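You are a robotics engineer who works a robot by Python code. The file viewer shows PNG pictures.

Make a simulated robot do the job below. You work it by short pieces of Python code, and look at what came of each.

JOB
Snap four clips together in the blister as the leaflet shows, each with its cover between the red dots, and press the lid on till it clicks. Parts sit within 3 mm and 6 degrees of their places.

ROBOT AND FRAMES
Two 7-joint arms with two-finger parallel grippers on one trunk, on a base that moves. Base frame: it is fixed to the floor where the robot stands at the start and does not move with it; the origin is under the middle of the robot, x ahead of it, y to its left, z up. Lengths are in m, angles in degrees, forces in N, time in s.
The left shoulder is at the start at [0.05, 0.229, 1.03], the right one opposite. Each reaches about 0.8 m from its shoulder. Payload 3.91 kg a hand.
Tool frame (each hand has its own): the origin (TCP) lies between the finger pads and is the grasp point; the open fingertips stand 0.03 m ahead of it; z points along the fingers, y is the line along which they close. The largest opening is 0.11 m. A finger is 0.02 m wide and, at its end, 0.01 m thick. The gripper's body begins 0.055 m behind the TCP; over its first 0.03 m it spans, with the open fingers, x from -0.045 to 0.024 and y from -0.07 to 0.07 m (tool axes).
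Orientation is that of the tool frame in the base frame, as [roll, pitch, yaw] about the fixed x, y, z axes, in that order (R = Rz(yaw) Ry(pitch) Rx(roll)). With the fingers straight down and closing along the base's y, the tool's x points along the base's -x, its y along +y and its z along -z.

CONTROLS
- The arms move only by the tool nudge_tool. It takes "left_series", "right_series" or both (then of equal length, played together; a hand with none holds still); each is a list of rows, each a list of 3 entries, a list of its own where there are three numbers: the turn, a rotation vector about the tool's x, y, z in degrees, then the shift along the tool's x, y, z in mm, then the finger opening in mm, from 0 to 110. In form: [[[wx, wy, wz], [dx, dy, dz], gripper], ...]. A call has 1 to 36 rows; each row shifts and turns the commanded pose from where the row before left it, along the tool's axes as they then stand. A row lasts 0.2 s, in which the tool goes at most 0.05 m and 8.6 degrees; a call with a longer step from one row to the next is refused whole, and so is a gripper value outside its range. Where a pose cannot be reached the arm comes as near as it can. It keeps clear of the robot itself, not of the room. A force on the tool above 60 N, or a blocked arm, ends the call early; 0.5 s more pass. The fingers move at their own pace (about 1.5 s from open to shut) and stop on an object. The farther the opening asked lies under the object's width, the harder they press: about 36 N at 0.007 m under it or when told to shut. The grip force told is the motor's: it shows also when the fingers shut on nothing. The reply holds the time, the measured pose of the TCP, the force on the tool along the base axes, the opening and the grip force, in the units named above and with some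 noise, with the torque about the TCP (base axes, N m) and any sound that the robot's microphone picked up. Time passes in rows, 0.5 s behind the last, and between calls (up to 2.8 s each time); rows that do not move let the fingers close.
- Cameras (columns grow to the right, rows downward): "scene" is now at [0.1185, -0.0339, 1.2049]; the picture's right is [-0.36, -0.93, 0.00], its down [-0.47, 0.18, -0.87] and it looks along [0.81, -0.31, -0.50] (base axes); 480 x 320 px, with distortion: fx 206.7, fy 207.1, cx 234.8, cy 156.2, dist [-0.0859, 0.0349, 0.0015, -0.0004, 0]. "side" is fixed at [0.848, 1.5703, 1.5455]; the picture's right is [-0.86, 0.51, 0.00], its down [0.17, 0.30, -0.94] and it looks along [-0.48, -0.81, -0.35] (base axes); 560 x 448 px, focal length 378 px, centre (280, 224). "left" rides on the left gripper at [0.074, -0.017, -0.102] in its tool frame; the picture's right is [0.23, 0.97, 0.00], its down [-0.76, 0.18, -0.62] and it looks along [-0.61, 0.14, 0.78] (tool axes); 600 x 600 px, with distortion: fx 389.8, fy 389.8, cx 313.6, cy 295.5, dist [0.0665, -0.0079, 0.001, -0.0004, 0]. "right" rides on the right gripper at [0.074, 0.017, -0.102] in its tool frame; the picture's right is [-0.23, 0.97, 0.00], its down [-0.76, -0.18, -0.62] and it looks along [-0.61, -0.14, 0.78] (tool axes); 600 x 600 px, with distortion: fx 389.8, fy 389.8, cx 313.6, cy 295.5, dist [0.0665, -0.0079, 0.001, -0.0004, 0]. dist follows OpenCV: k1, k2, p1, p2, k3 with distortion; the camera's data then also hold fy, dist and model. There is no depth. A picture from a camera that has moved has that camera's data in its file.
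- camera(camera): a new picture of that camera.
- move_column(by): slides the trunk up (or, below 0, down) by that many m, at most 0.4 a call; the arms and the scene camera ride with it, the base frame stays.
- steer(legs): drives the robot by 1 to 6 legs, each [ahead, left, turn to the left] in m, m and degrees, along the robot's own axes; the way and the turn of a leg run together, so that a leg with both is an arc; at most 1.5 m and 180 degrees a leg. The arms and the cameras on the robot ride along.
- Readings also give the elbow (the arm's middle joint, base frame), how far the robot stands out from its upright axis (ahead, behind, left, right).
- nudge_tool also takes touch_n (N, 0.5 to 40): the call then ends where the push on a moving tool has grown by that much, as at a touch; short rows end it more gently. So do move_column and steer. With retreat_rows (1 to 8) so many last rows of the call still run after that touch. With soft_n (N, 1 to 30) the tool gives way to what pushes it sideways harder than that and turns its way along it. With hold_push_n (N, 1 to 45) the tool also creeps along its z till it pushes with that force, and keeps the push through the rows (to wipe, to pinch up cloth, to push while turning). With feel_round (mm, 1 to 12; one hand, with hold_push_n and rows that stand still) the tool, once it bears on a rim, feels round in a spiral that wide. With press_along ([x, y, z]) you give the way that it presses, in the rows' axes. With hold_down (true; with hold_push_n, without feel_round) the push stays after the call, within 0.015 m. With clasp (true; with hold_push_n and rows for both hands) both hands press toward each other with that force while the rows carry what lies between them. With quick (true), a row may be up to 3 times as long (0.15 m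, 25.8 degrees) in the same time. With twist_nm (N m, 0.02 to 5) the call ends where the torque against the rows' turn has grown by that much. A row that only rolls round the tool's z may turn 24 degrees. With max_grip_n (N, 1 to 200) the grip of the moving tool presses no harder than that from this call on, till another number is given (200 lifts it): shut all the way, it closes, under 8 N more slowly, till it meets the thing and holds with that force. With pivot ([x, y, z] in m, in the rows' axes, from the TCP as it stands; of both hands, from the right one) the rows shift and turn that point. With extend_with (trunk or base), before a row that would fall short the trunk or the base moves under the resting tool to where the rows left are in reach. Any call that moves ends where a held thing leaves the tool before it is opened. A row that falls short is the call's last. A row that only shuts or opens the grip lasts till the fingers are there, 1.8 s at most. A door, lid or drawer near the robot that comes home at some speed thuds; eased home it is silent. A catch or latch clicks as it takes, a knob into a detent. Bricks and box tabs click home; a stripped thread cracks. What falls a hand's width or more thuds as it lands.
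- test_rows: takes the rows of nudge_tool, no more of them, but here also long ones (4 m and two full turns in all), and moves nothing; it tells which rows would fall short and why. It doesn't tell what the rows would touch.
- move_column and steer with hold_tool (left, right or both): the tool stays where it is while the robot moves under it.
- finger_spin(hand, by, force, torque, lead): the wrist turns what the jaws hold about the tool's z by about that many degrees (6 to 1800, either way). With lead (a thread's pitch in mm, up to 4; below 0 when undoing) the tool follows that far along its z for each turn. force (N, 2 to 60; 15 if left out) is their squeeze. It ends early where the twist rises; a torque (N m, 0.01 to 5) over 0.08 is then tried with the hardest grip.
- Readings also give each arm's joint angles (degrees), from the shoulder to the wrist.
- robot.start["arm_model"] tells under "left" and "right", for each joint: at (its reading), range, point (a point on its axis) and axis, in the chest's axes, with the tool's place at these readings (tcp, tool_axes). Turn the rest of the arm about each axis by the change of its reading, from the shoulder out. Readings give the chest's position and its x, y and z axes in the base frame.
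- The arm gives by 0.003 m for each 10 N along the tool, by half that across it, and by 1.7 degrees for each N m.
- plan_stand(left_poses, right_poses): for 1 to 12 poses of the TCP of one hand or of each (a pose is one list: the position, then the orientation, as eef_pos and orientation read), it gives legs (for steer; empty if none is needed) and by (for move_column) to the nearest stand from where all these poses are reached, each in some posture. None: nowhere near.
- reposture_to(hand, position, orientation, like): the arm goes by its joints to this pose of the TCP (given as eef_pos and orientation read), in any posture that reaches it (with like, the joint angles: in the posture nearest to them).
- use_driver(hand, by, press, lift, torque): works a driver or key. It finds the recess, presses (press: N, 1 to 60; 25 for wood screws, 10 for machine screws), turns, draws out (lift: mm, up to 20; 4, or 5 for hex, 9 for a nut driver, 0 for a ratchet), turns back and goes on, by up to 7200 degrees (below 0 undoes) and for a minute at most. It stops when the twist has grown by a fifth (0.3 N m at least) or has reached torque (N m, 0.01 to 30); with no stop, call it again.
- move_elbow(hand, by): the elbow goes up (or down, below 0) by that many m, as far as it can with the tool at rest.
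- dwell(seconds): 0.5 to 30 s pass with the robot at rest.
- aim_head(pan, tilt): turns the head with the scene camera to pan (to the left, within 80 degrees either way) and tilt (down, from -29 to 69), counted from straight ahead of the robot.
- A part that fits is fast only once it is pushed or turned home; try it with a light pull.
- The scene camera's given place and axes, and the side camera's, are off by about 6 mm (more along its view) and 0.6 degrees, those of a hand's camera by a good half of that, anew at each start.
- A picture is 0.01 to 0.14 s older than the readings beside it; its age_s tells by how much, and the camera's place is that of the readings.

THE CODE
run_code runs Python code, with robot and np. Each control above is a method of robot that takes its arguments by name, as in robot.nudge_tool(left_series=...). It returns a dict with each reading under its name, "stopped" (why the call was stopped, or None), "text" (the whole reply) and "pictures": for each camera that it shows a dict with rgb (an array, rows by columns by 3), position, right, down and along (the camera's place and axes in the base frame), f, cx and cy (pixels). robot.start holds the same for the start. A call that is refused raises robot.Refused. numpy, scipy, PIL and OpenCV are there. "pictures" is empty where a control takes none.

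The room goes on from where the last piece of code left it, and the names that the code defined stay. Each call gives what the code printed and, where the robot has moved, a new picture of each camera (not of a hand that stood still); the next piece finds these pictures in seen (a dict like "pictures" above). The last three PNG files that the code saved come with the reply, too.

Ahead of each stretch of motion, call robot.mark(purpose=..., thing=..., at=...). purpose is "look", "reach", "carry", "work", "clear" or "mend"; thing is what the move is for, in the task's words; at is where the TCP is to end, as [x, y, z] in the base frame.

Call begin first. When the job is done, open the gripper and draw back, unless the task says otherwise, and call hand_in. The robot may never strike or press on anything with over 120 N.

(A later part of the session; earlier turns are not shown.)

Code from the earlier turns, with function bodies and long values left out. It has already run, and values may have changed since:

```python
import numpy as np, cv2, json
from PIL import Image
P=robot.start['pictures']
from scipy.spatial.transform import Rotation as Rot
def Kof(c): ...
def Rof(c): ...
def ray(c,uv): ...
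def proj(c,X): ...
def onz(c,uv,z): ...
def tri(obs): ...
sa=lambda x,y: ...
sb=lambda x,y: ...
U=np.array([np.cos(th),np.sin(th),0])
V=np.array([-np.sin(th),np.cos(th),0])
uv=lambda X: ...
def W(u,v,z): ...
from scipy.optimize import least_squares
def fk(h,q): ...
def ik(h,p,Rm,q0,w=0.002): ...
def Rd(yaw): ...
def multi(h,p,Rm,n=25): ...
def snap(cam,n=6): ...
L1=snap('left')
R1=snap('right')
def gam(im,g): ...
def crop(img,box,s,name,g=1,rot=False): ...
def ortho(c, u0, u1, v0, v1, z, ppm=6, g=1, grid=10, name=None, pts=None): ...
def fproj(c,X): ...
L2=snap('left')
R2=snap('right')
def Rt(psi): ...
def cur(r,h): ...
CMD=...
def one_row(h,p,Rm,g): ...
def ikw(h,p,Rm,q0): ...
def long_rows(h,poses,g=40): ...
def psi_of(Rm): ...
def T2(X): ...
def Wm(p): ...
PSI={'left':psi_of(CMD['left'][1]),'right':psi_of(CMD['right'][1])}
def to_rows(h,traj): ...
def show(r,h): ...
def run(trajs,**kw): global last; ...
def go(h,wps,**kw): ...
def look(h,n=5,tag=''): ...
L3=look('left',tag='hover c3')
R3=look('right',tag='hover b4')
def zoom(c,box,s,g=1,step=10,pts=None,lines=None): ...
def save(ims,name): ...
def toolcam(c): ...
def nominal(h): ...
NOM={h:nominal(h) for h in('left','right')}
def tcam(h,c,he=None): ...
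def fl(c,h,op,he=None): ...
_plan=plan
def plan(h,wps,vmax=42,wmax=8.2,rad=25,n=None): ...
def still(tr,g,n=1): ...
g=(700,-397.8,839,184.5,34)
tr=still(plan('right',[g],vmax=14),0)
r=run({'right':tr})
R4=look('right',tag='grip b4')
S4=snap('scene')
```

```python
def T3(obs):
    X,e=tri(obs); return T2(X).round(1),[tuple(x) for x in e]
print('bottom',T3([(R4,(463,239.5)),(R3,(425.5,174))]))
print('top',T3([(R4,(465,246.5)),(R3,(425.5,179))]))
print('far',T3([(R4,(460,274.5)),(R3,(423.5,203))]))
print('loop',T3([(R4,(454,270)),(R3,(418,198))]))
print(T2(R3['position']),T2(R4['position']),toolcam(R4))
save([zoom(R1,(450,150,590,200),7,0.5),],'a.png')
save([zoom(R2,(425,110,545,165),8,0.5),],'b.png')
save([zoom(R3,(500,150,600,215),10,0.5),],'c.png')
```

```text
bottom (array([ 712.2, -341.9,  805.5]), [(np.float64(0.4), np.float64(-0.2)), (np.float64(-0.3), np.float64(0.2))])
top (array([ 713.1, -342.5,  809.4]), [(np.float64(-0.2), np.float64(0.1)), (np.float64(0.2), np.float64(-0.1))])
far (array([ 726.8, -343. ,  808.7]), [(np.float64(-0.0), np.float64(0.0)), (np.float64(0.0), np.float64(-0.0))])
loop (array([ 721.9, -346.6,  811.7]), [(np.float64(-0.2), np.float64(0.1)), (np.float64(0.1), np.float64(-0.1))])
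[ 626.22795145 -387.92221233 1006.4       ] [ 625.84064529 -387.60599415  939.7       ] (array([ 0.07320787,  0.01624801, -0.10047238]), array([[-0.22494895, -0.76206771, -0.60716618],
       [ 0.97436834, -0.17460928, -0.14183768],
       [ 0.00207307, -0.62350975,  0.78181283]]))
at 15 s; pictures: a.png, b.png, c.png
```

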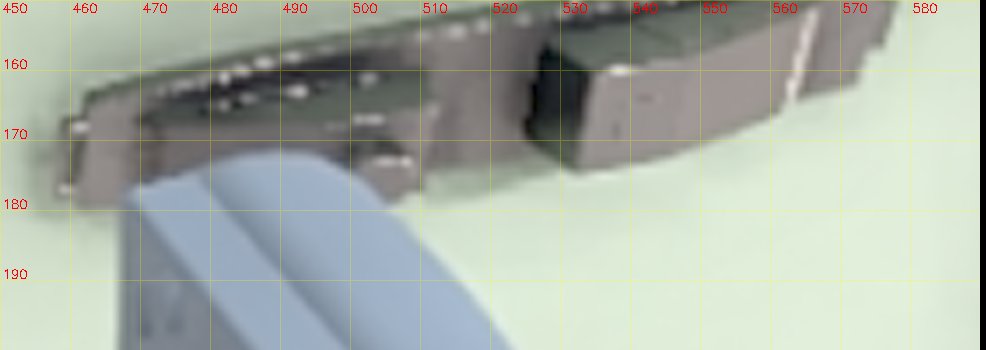

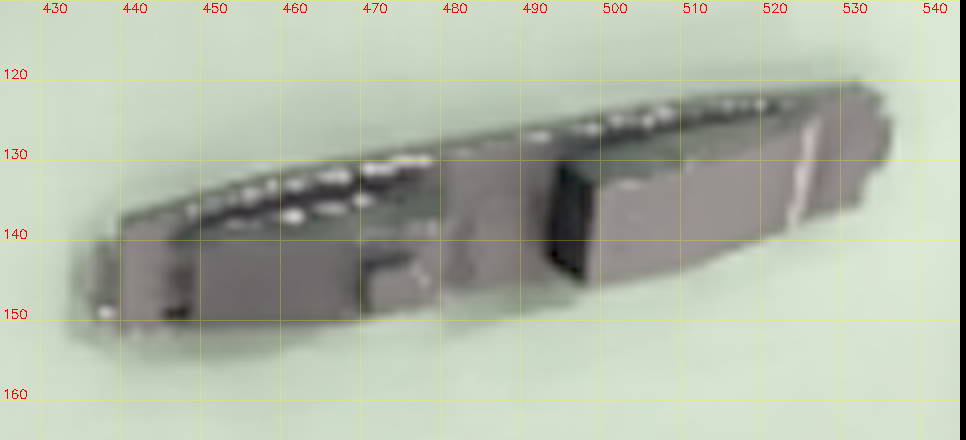

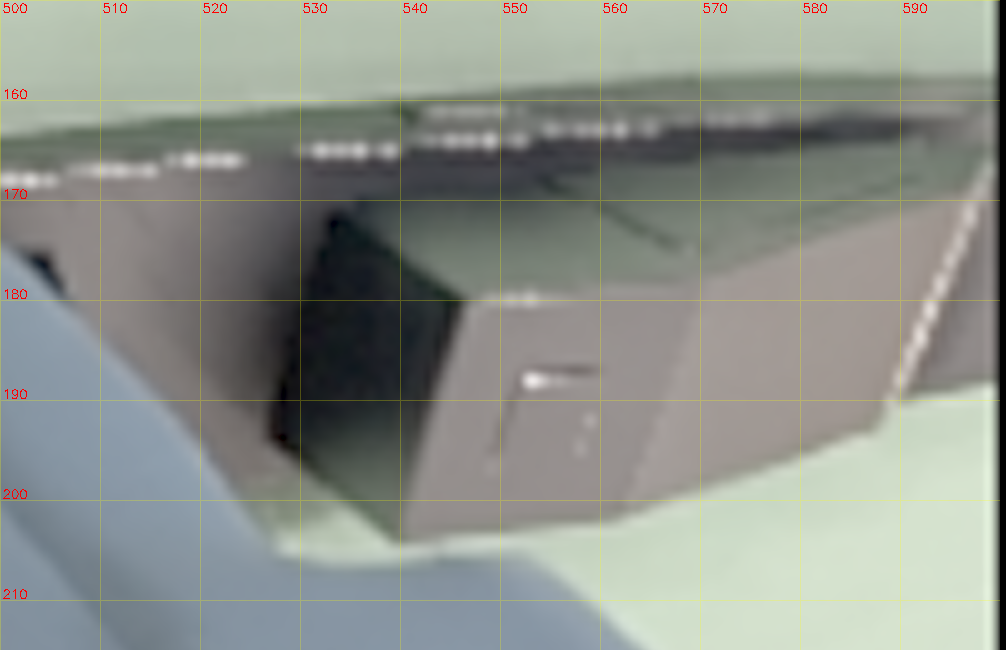

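```python
def redblobs(c,amin=6):
    im=c['rgbf']; s=im[...,0]-np.maximum(im[...,1],im[...,2])
    m=((s>45)&(im[...,1]<0.5*im[...,0])).astype(np.uint8)
    n,lab,stt,cen=cv2.connectedComponentsWithStats(m); out=[]
    for i in range(1,n):
        if stt[i,4]>=amin:
            ys,xs=np.nonzero(lab==i); w=s[ys,xs]**2; out.append((round((xs*w).sum()/w.sum(),2),round((ys*w).sum()/w.sum(),2),stt[i,4]))
    return out
print(redblobs(L1));print(redblobs(L2))
save([zoom(L1,(60,95,185,155),5.5,0.5),zoom(L2,(95,75,205,130),6.5,0.5)],'a.png')
save([zoom(R3,(405,280,525,345),6,0.5),zoom(R3,(235,315,385,370),5,0.5)],'b.png')
save([zoom(R1,(335,255,445,305),6.5,0.5),zoom(R2,(330,222,430,265),7,0.5)],'c.png')
```

```text
[(np.float64(401.38), np.float64(16.1), np.int32(62)), (np.float64(443.92), np.float64(28.98), np.int32(49)), (np.float64(323.46), np.float64(100.4), np.int32(43)), (np.float64(361.99), np.float64(110.88), np.int32(32)), (np.float64(416.62), np.float64(125.19), np.int32(39)), (np.float64(453.29), np.float64(134.8), np.int32(38)), (np.float64(570.85), np.float64(316.57), np.int32(7))]
[(np.float64(385.49), np.float64(8.39), np.int32(39)), (np.float64(420.66), np.float64(19.21), np.int32(32)), (np.float64(321.54), np.float64(79.85), np.int32(23)), (np.float64(353.86), np.float64(89.08), np.int32(22)), (np.float64(400.18), np.float64(101.63), np.int32(27)), (np.float64(431.11), np.float64(110.13), np.int32(22)), (np.float64(270.79), np.float64(320.46), np.int32(19)), (np.float64(312.7), np.float64(340.04), np.int32(18)), (np.float64(397.41), np.float64(352.18), np.int32(16)), (np.float64(417.16), np.float64(361.72), np.int32(13))]
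at 15 s; pictures: a.png, b.png, c.png
```

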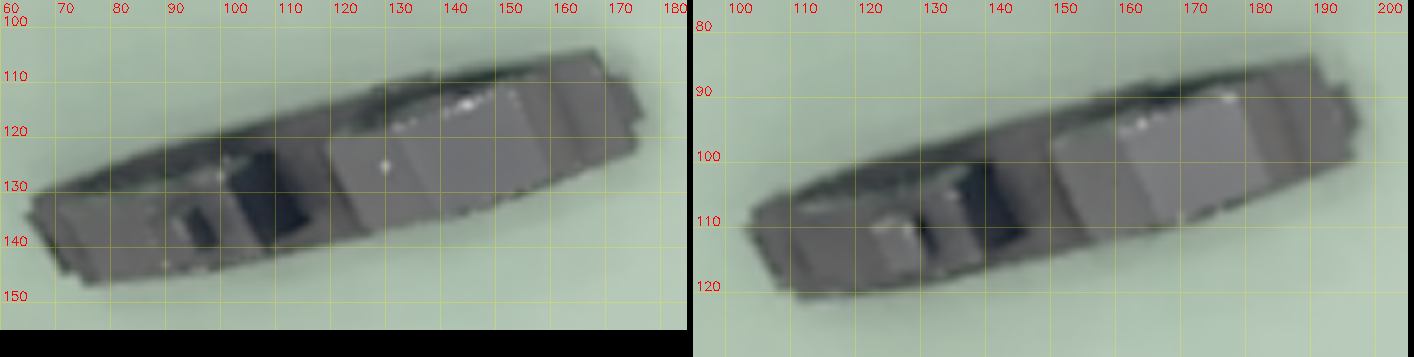

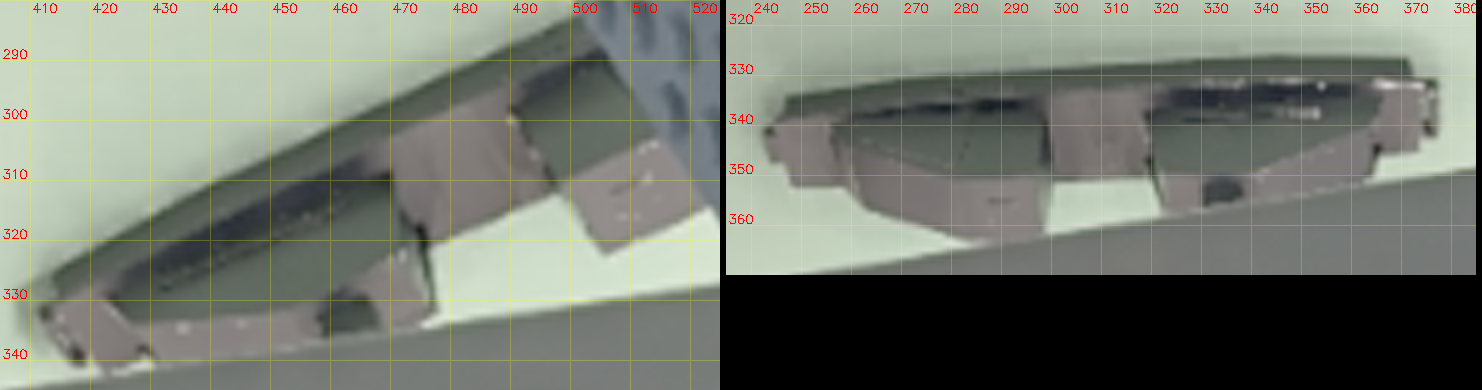

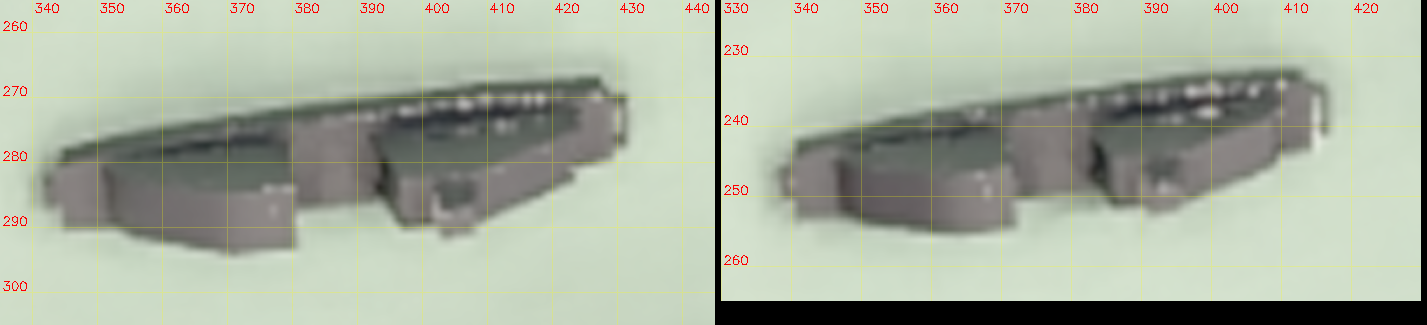

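```python
def mkview(c,h,p,Rm):
    c['h']=h; c['read']=(np.array(p),Rm); return c
mkview(L1,'left',[0.6909,-0.3248,1.0558],Rot.from_euler('xyz',[179.9,0,166.5],degrees=True).as_matrix())
mkview(L2,'left',[0.692,-0.3231,1.1352],Rot.from_euler('xyz',[179.9,0,166.5],degrees=True).as_matrix())
mkview(R1,'right',[0.506,-0.596,1.0522],Rot.from_euler('xyz',[180,-0.1,166.3],degrees=True).as_matrix())
mkview(R2,'right',[0.506,-0.5968,1.1307],Rot.from_euler('xyz',[180,-0.2,166.3],degrees=True).as_matrix())
class BA:
    def __init__(s): s.x={};s.pr={};s.obs=[];s.views={};s.extra=[]
    def add(s,k,v,sig=None):
        if k not in s.x:
            s.x[k]=np.atleast_1d(np.array(v,float))
            if sig is not None: s.pr[k]=(s.x[k].copy(),np.array(sig,float))
    def view(s,n,c):
        s.views[n]=c; s.add('v'+n,np.zeros(6))
    def he(s,h,x=None):
        x=x or s.x; d=x['he'+h]; return NOM[h][0]+d[:3]/1000, Rot.from_rotvec(np.radians(d[3:])).as_matrix()@NOM[h][1]
    def tool(s,n,x=None):
        x=x or s.x; p,Rm=s.views[n]['read']; d=x['v'+n]
        return p+d[:3]/1000, Rot.from_rotvec(np.radians(d[3:])).as_matrix()@Rm
    def cam(s,n,x=None):
        c=s.views[n]; p,Rm=s.tool(n,x); hp,hR=s.he(c['h'],x); Rc_=Rm@hR
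        d=dict(c); d.update(position=p+Rm@hp,right=Rc_[:,0],down=Rc_[:,1],along=Rc_[:,2]); return d
    def res(s,x,verbose=False):
        out=[];cams={n:s.cam(n,x) for n in s.views}
        tools={n:s.tool(n,x) for n in s.views}
        for k,(m,sg) in s.pr.items(): out.append((x[k]-m)/sg)
        for n,c in s.views.items():
            d=x['v'+n]; out.append(d/np.array([.6,.6,.6,.1,.1,.1]))
            p,Rm=tools[n]; hp,hR=NOM[c['h']]
            out.append((p+Rm@hp-c['position'])*1000/0.7); out.append(np.degrees(Rot.from_matrix(Rm@hR@Rof(c).T).as_rotvec())/0.1)
        by={}
        for n,fr,fn,uv_,sg,nm in s.obs:
            X=np.array(fn(x),float)/1000
            X=tools[n][0]+tools[n][1]@X if fr=='tool' else X[0]*U+X[1]*V+np.array([0,0,X[2]])
            by.setdefault(n,[]).append((X,uv_,sg,nm))
        for n,l in by.items():
            e=fproj(cams[n],np.array([a[0] for a in l]))-np.array([a[1] for a in l])
            if verbose:
                print(n,'rms',np.sqrt((e**2).mean()).round(2),[(a[3],tuple(ee.round(1).tolist())) for a,ee in zip(l,e) if np.abs(ee).max()>verbose])
            out.append((e/np.array([a[2] for a in l])[:,None]).ravel())
        for f in s.extra: out.append(np.atleast_1d(f(x,s)))
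        return np.concatenate(out)
    def solve(s,verbose=1.2,free=None):
        ks=[k for k in s.x if free is None or k in free];sz=np.cumsum([0]+[len(s.x[k]) for k in ks])
        def un(v):
            d=dict(s.x); d.update({k:v[sz[i]:sz[i+1]] for i,k in enumerate(ks)}); return d
        r_=least_squares(lambda v:s.res(un(v)),np.concatenate([s.x[k] for k in ks]),loss='soft_l1',f_scale=2.5,x_scale='jac',max_nfev=25)
        s.x=un(r_.x); sd=np.sqrt(np.diag(np.linalg.pinv(r_.jac.T@r_.jac))); s.sd={k:sd[sz[i]:sz[i+1]] for i,k in enumerate(ks)}
        if verbose: s.res(s.x,verbose)
    def pr_(s,*ks):
        for k in ks: print(k,s.x[k].round(2),'+-',s.sd.get(k,np.zeros(1)).round(2))
B=BA()
for h in('left','right'): B.add('he'+h,np.zeros(6),[2,2,2,.3,.3,.3])
for n,c in dict(L1=L1,L2=L2,R1=R1,R2=R2,R3=R3,R4=R4).items(): B.view(n,c)
B.add('zt',800.)
BN=['a','w','t','h0','wh','H','p0','p1','wp','Hp']
B.add('body',[47,7,4,8,6.5,18,12,19,3,22],[5]*10)
def bpt(x,k):
    a,w,t,h0,wh,H,p0,p1,wp,Hp=x['body']; kind,sg=k[:-1],(1 if k[-1]=='+' else -1)
    return {'A0':(a,sg*w,0),'At':(a,sg*w,t),'B0':(-a,sg*w,0),'Bt':(-a,sg*w,t),'HH':(-h0,sg*wh,H),'Ht':(-h0,sg*wh,t),'P0':(p0,sg*wp,Hp),'P1':(p1,sg*wp,Hp)}[kind]
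def place(q,z,l):
    c,s_=np.cos(np.radians(q[2])),np.sin(np.radians(q[2])); return (q[0]+c*l[0]-s_*l[1],q[1]+s_*l[0]+c*l[1],z+l[2])
def obody(b,k,sg=0.6,zk='zt',**o):
    for n,uv_ in o.items(): B.obs.append((n,'w',lambda x,b=b,k=k:place(x[b],x[zk][0],bpt(x,k)),uv_,sg,b+k))
B.add('b1',[724,-295,266.5]);B.add('b2',[809,-304,298]);B.add('b3',[828,-421,85]);B.add('b4n',[645,-449,181])
obody('b1','A0-',R4=(463,239.5),R3=(425.5,174),R1=(462,163),R2=(439.7,137))
obody('b1','At-',R4=(465,246.5),R3=(425.5,179))
obody('b1','At+',R4=(460,274.5),R3=(423.5,203),R1=(460,180),R2=(440,151.5))
obody('b1','HH-',R3=(546.5,180),R1=(535,160),R2=(499.3,132.7))
obody('b1','HH+',R3=(540,204.3),R1=(532.5,174.5),R2=(498.3,145.7))
obody('b1','Ht-',R3=(533.5,170.3));obody('b1','Ht+',R3=(526.8,193.5))
obody('b1','Bt+',R1=(572.5,162),R2=(532.7,135.5));obody('b1','B0-',R2=(532,120))
obody('b1','P0-',R4=(575.5,279.5));obody('b1','P0+',R4=(570.7,292));obody('b1','P1+',R4=(553,291.3))
obody('b3','B0+',R3=(247,334.2),R1=(344.7,277.8),R2=(340.5,242.5))
obody('b3','Bt-',R3=(247.7,352.2),R1=(345,290),R2=(340.7,253))
obody('b3','A0+',R3=(371.5,327),R1=(427,267),R2=(413,232))
obody('b3','At-',R3=(373.5,345),R1=(429.3,279),R2=(414,243.3))
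obody('b3','HH-',R1=(380.7,293),R2=(372,254.3));obody('b3','HH+',R3=(300,350.3),R1=(380.5,283.5))
obody('b2','A0-',R3=(413.7,325.7))
obody('b2','HH+',R3=(506,322.3),L1=(127,137.7),L2=(157,112.3));obody('b2','HH-',R3=(498,310.5),L1=(119.3,121.3),L2=(150,97.3))
obody('b2','B0-',L1=(168,104),L2=(190.3,83.3));obody('b2','Bt+',L1=(175.7,122.5),L2=(197,99));obody('b2','At+',L1=(75,147),L2=(111,121),R3=(422.5,342.5))
for k,p in {'Bt+':(173.3,229.3),'Bt-':(207.5,223.5),'B0-':(210,214.5),'HH+':(108.3,137),'HH-':(150,130),'Ht+':(123,122),'Ht-':(160,114.5),'P0+':(59.5,45.5),'P0-':(80,41),'P1+':(47.5,13.5),'P1-':(68.5,9.5)}.items(): obody('b4n',k,R4=p)
B.add('fing',[10,0,30],[.5,.5,.3])
def ofing(n,sx,sy,op,uv_,sg=0.7): B.obs.append((n,'tool',lambda x:(sx*x['fing'][0],sy*(op/2+x['fing'][1]),x['fing'][2]),uv_,sg,'f%d%d'%(sx,sy)))
ofing('R2',1,-1,110.3,(170.5,242.3));ofing('R2',-1,-1,110.3,(191,281));ofing('R2',1,1,110.3,(467.5,177.5));ofing('R2',-1,1,110.3,(466.5,227.5))
B.obs.append(('R4','tool',lambda x:(x['fing'][0],0,x['fing'][2]),(318.3,210.3),0.7,'seam'))
ofing('L2',1,-1,109.8,(164.7,170.7));ofing('L2',-1,-1,109.8,(166,220));ofing('L2',1,1,109.8,(464.5,234.7));ofing('L2',-1,1,109.8,(443,273.3))
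# blister: centre u,v,angle ; dots: pitch, half gap, half length, z
B.add('bl',[715,-104.6,0]);B.add('dots',[40,16.3,32,813])
def dot(x,i,s):  # pocket i=0..3 from the left, s=+1 left dot
    p,g,l,z=x['dots']; return place(x['bl'],0,(l*(1 if i%2==0 else -1),(1.5-i)*p+s*g,z))
def odots(n,c=None,tol=9):
    cam=B.cam(n); bl=np.array([b[:2] for b in redblobs(B.views[n])]);cnt=[]
    for i in range(4):
        for s in(1,-1):
            p=fproj(cam,Wm(dot(B.x,i,s)))[0]; d=np.linalg.norm(bl-p,axis=1);j=d.argmin()
            if d[j]<tol and 6<bl[j][1]<594 and 6<bl[j][0]<594: B.obs.append((n,'w',lambda x,i=i,s=s:dot(x,i,s),tuple(bl[j]),0.5,'dot%d%+d'%(i,s)));cnt.append((i,s))
    return cnt
print(odots('L1'),odots('L2'))
B.solve()
B.pr_('heleft','heright','zt','body','b1','b2','b3','b4n','fing','bl','dots')
for n in B.views: print(n,T2(B.tool(n)[0]).round(1))
```

```text
[(0, 1), (0, -1), (1, 1), (1, -1), (2, 1), (2, -1)] [(0, 1), (0, -1), (1, 1), (1, -1), (2, 1), (2, -1)]
R4 rms 1.65 [('b1A0-', (-1.2, 0.3)), ('b4nB0-', (-0.0, 2.0)), ('b4nHH-', (-1.0, -1.5)), ('b4nHt+', (1.7, 0.9)), ('b4nHt-', (2.7, 1.5)), ('b4nP0+', (1.6, -0.7)), ('b4nP0-', (1.7, -0.2)), ('b4nP1+', (-2.2, 0.7)), ('b4nP1-', (-1.7, 0.4)), ('seam', (-7.2, 2.0))]
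R3 rms 0.75 [('b1HH+', (-1.3, 0.0)), ('b3HH+', (-2.6, 0.2))]
R1 rms 0.58 [('b1At+', (1.8, -0.3))]
R2 rms 0.45 []
L1 rms 0.36 []
L2 rms 0.41 []
heleft [-3.8  -0.74  0.39 -0.18 -0.11  0.28] +- [0.64 0.54 0.97 0.15 0.17 0.14]
heright [-0.41 -1.61  0.33 -0.15 -0.12 -0.08] +- [0.6  0.41 0.96 0.11 0.13 0.13]
zt [800.51] +- [1.32]
body [46.09  6.77  5.32  8.    6.33 18.75 14.23 20.01  2.6  25.44] +- [0.17 0.1  0.32 0.13 0.09 0.34 0.17 0.19 0.11 0.42]
b1 [ 725.97 -295.5   266.17] +- [0.79 0.52 0.24]
b2 [ 812.85 -301.41  296.81] +- [1.01 0.59 0.27]
b3 [ 828.02 -420.65   86.1 ] +- [0.99 0.53 0.31]
b4n [ 644.55 -447.22  181.63] +- [0.66 0.55 0.27]
fing [ 9.6   0.42 29.98] +- [0.12 0.38 0.3 ]
bl [ 7.1970e+02 -1.0361e+02 -5.1000e-01] +- [1.24 1.41 0.2 ]
dots [ 40.55  16.45  32.35 808.7 ] +- [0.81 0.35 0.64 7.54]
L1 [ 749.1 -148.9 1055.7]
L2 [ 749.6 -148.2 1135.3]
R1 [ 634.6 -458.4 1052.1]
R2 [ 634.6 -458.3 1130.5]
R3 [ 701.4 -398.1  905.1]
R4 [ 700.3 -398.4  838.2]
at 15 s; pictures: none, as the robot has not moved
```

```python
B.obs=[o for o in B.obs if o[5]!='seam']; B.solve(verbose=0); B.pr_('heright','zt','b4n')
q=B.x['b4n']; gp=place(q,0,(-18,0,0)); g=(gp[0],gp[1],839,q[2],36)
tr=plan('right',[(700,-397.8,868,184.5,36),(g[0],g[1],868,g[3],36),g],vmax=22,rad=14)
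print(tr.round(1)); print(robot.test_rows(right_series=to_rows('right',tr))['text'])
robot.mark(purpose="mend",thing="first clip body",at=list(Wm(g[:3])))
r=run({'right':tr})
R5=look('right',tag='at b4n open')
save(zoom(R5,(200,0,440,340),3.5,0.55,step=20),'a.png')
```

```text
heright [-0.39 -1.19  0.42 -0.11 -0.11 -0.  ] +- [0.61 0.41 0.96 0.11 0.13 0.13]
zt [800.43] +- [1.32]
b4n [ 644.44 -447.01  181.55] +- [0.66 0.55 0.27]
[[ 700.  -397.8  846.7  184.5   36. ]
 [ 699.3 -398.7  861.   184.4   36. ]
 [ 691.8 -408.4  868.   183.9   36. ]
 [ 680.  -423.7  868.   182.9   36. ]
 [ 668.5 -438.7  867.6  182.    36. ]
 [ 662.6 -446.3  858.   181.6   36. ]
 [ 662.4 -446.5  845.4  181.6   36. ]
 [ 662.4 -446.5  839.   181.6   36. ]]
every row is in reach
right t 16.9 pos [ 660.7 -446.3  838.8] psi 181.8 tilt [0.  0.1] | cmd [ 662.4 -446.5  839. ] 181.55 | F [-0.3  0.1  0.1] M [0.   0.   0.02] open 36.1 grip 0.0 q [75.0, 80.2, -92.0, 127.8, -102.5, 78.4, -132.5] stopped: None
   >> right joints allow a turn about the tool's z of: [300.0, -40.0]
at 17 s; pictures: scene, right, side, a.png
```

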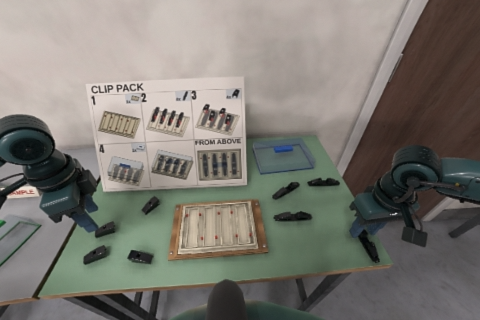

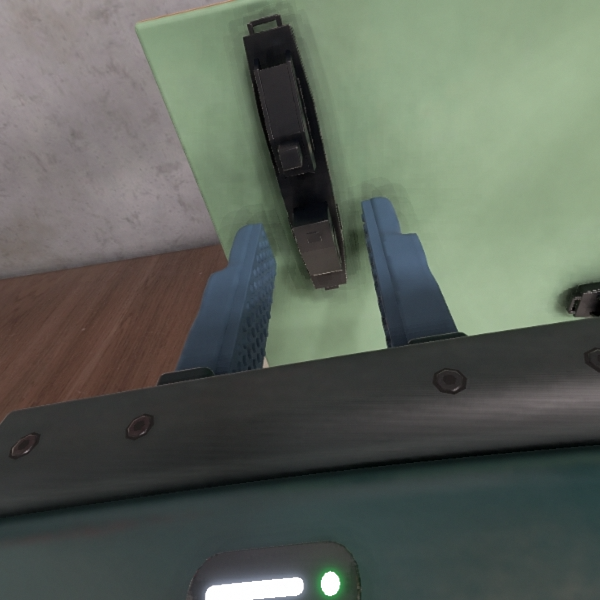

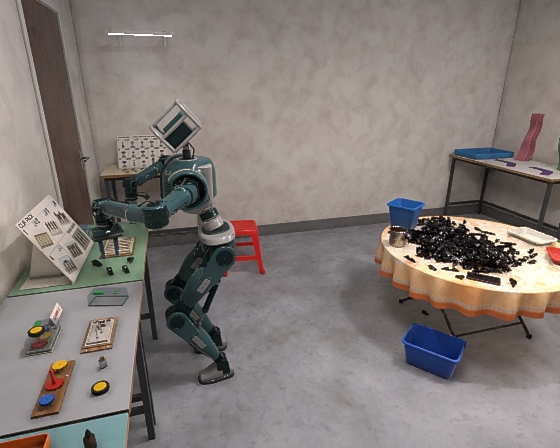

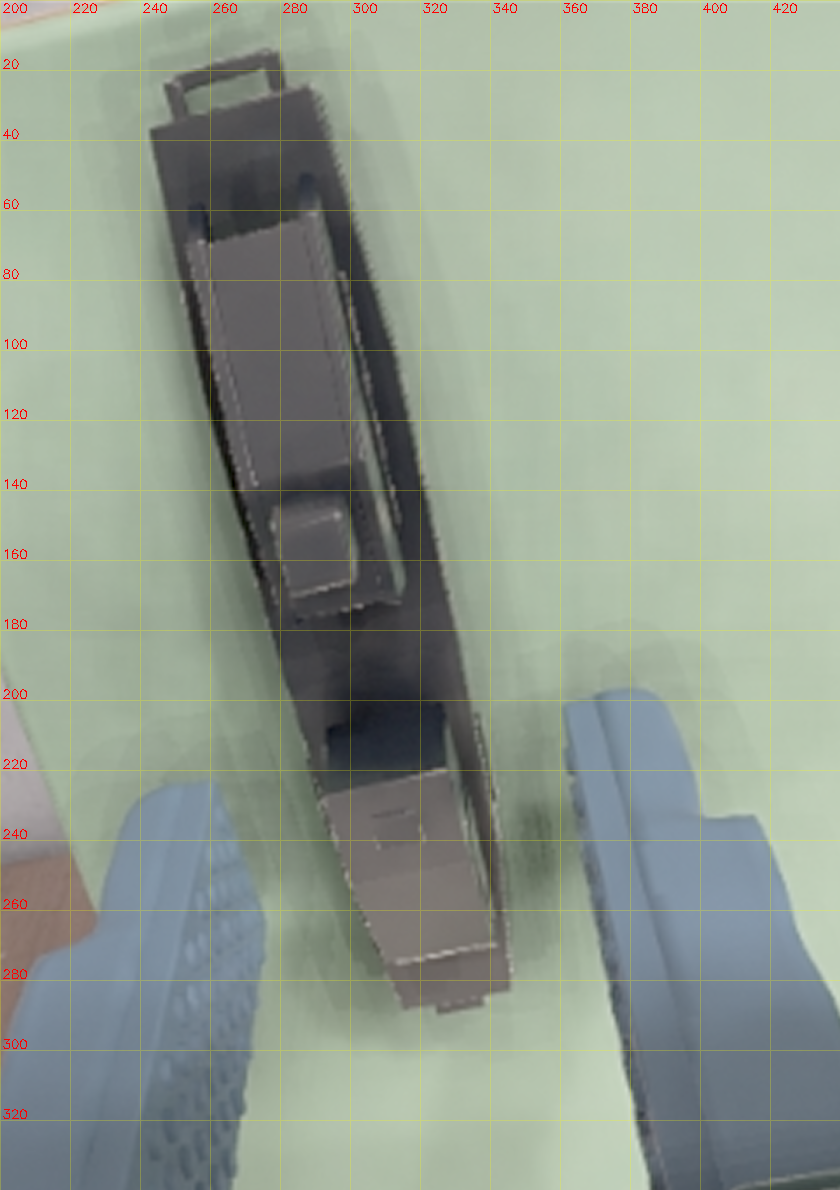

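```python
def here(h,g=None,n=1): return np.array([list(T2(CMD[h][0]))+[PSI[h],CMD[h][2] if g is None else g]]*n,float)
robot.mark(purpose="mend",thing="first clip body",at=list(CMD['right'][0]))
r=run({'right':here('right',0)},max_grip_n=15)
R6=look('right',tag='b4n gripped')
def bodylines(x):
    a,w,t,h0,wh,H,p0,p1,wp,Hp=x['body']
    L_=[]
    def loop(ps): L_.extend([(ps[i],ps[(i+1)%len(ps)]) for i in range(len(ps))])
    L_+=[((a,-w,t),(a,w,t)),((-a,-w,t),(-a,w,t))]
    loop([(-h0,-wh,t),(-h0,wh,t),(-h0,wh,H),(-h0,-wh,H)])
    loop([(p0,-wp,Hp),(p0,wp,Hp),(p1,wp,Hp),(p1,-wp,Hp)])
    return L_
def wl(cam,q,z,lines): return [tuple(fproj(cam,[Wm(place(q,z,a)),Wm(place(q,z,b))])) for a,b in lines]
B.view('R5',R5)
save([zoom(R5,(220,0,400,300),3.6,0.5,step=20,lines=wl(B.cam('R5'),B.x['b4n'],B.x['zt'][0],bodylines(B.x))),zoom(R6,(220,0,400,300),3.6,0.5,step=20)],'a.png')
```

```text
right t 18.8 pos [ 662.  -446.7  839.9] psi 181.7 tilt [0.  0.1] | cmd [ 662.4 -446.5  839. ] 181.55 | F [ 0.1 -0.5 -0.1] M [ 0.01  0.02 -0.01] open 12.2 grip 12.5 q [75.1, 80.2, -91.9, 127.8, -102.4, 78.5, -132.5] stopped: None
   >> left_mean force: [-0.13, 0.11, -0.03]
   >> right_mean force: [-0.12, -0.23, 0.32]
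   >> right joints allow a turn about the tool's z of: [300.0, -40.0]
at 19 s; pictures: scene, right, side, a.png
```

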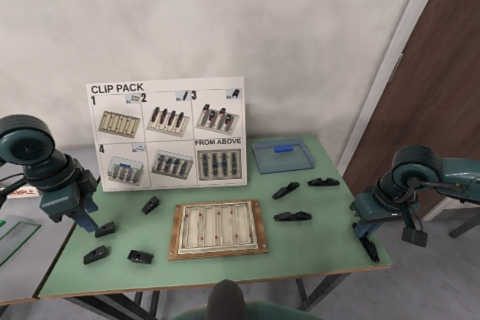

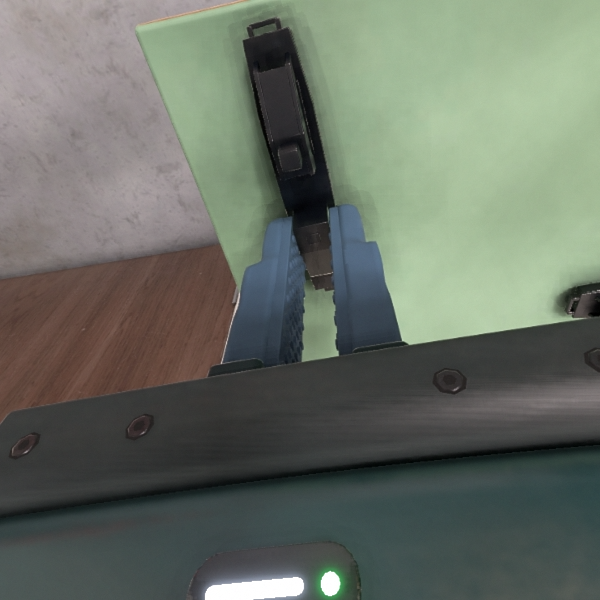

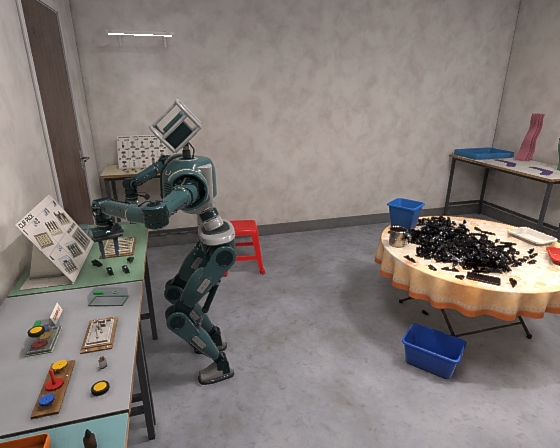

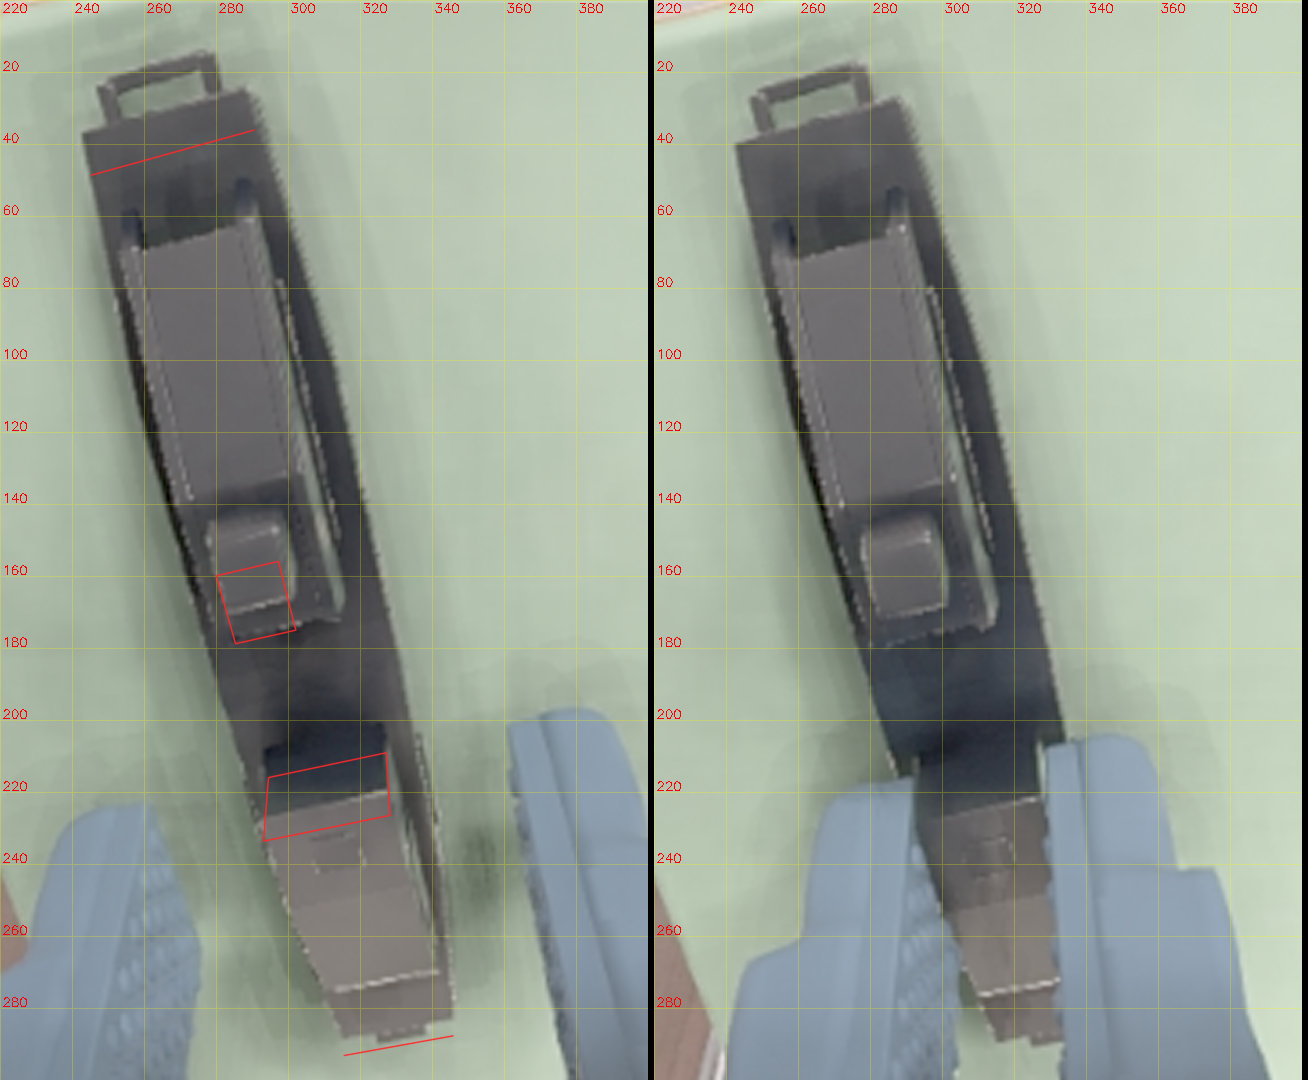

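```python
tg=(736,-84,876,180,0)
tr=plan('right',[(662.4,-446.5,885,181.55,0),(736,-84,885,180,0),tg],vmax=42,rad=30)
print(len(tr),robot.test_rows(right_series=to_rows('right',tr))['text'])
robot.mark(purpose="carry",thing="first clip body",at=list(Wm(tg[:3])))
r=run({'right':tr})
R7=look('right',tag='hover p2')
save(zoom(R7,(60,0,600,380),2.5,0.7,step=20),'a.png')
print(redblobs(R7))
```

```text
12 every row is in reach
right t 21.7 pos [735.  -84.7 878. ] psi 180.0 tilt [0.2 0.1] | cmd [736. -84. 876.] 180.0 | F [-0.5 -1.4  0.3] M [-0.01 -0.01  0.03] open 12.2 grip 13.0 q [83.9, 9.0, -90.5, 93.9, -96.1, 89.2, -94.7] stopped: None
   >> right joints allow a turn about the tool's z of: [270.0, -70.0]
[(np.float64(330.54), np.float64(61.62), np.int32(222)), (np.float64(244.37), np.float64(83.94), np.int32(183)), (np.float64(127.47), np.float64(111.96), np.int32(252)), (np.float64(49.88), np.float64(129.8), np.int32(203)), (np.float64(445.73), np.float64(201.24), np.int32(161)), (np.float64(373.17), np.float64(216.02), np.int32(143)), (np.float64(210.3), np.float64(248.33), np.int32(108))]
at 22 s; pictures: scene, right, side, a.png
```

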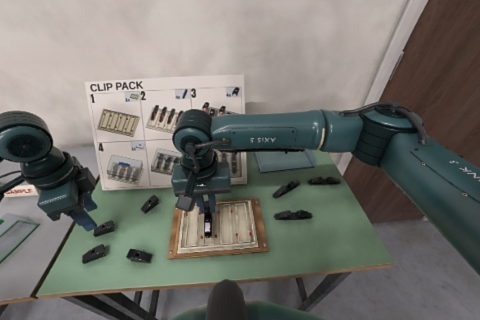

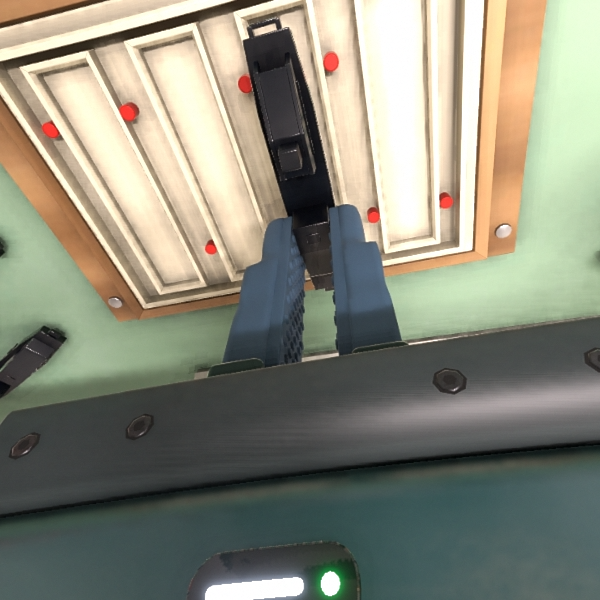

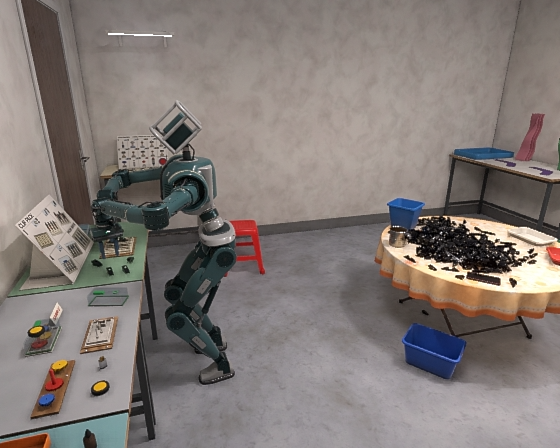

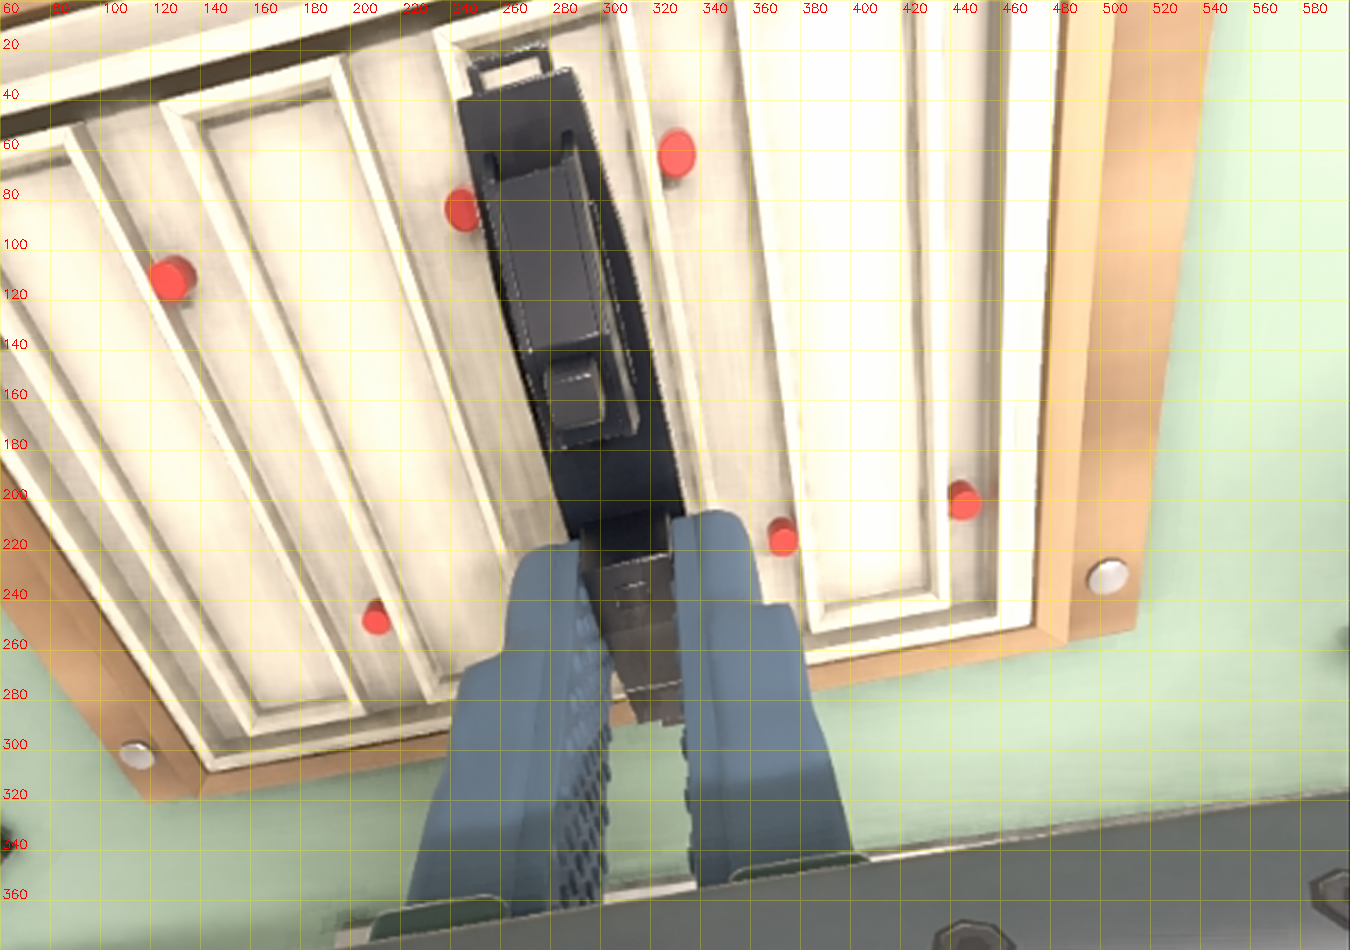

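```python
save([zoom(R7,(10,20,150,145),5.5,1.5),zoom(R7,(180,0,320,70),5,1.5)],'a.png')
save([zoom(R7,(100,235,250,330),5,1.5),zoom(R7,(360,185,525,270),4.5,1.5)],'b.png')
save([zoom(L1,(225,85,375,165),5,1.2),zoom(L1,(360,105,490,195),5.5,1.2)],'c.png')
```

```text
at 22 s; pictures: a.png, b.png, c.png
```

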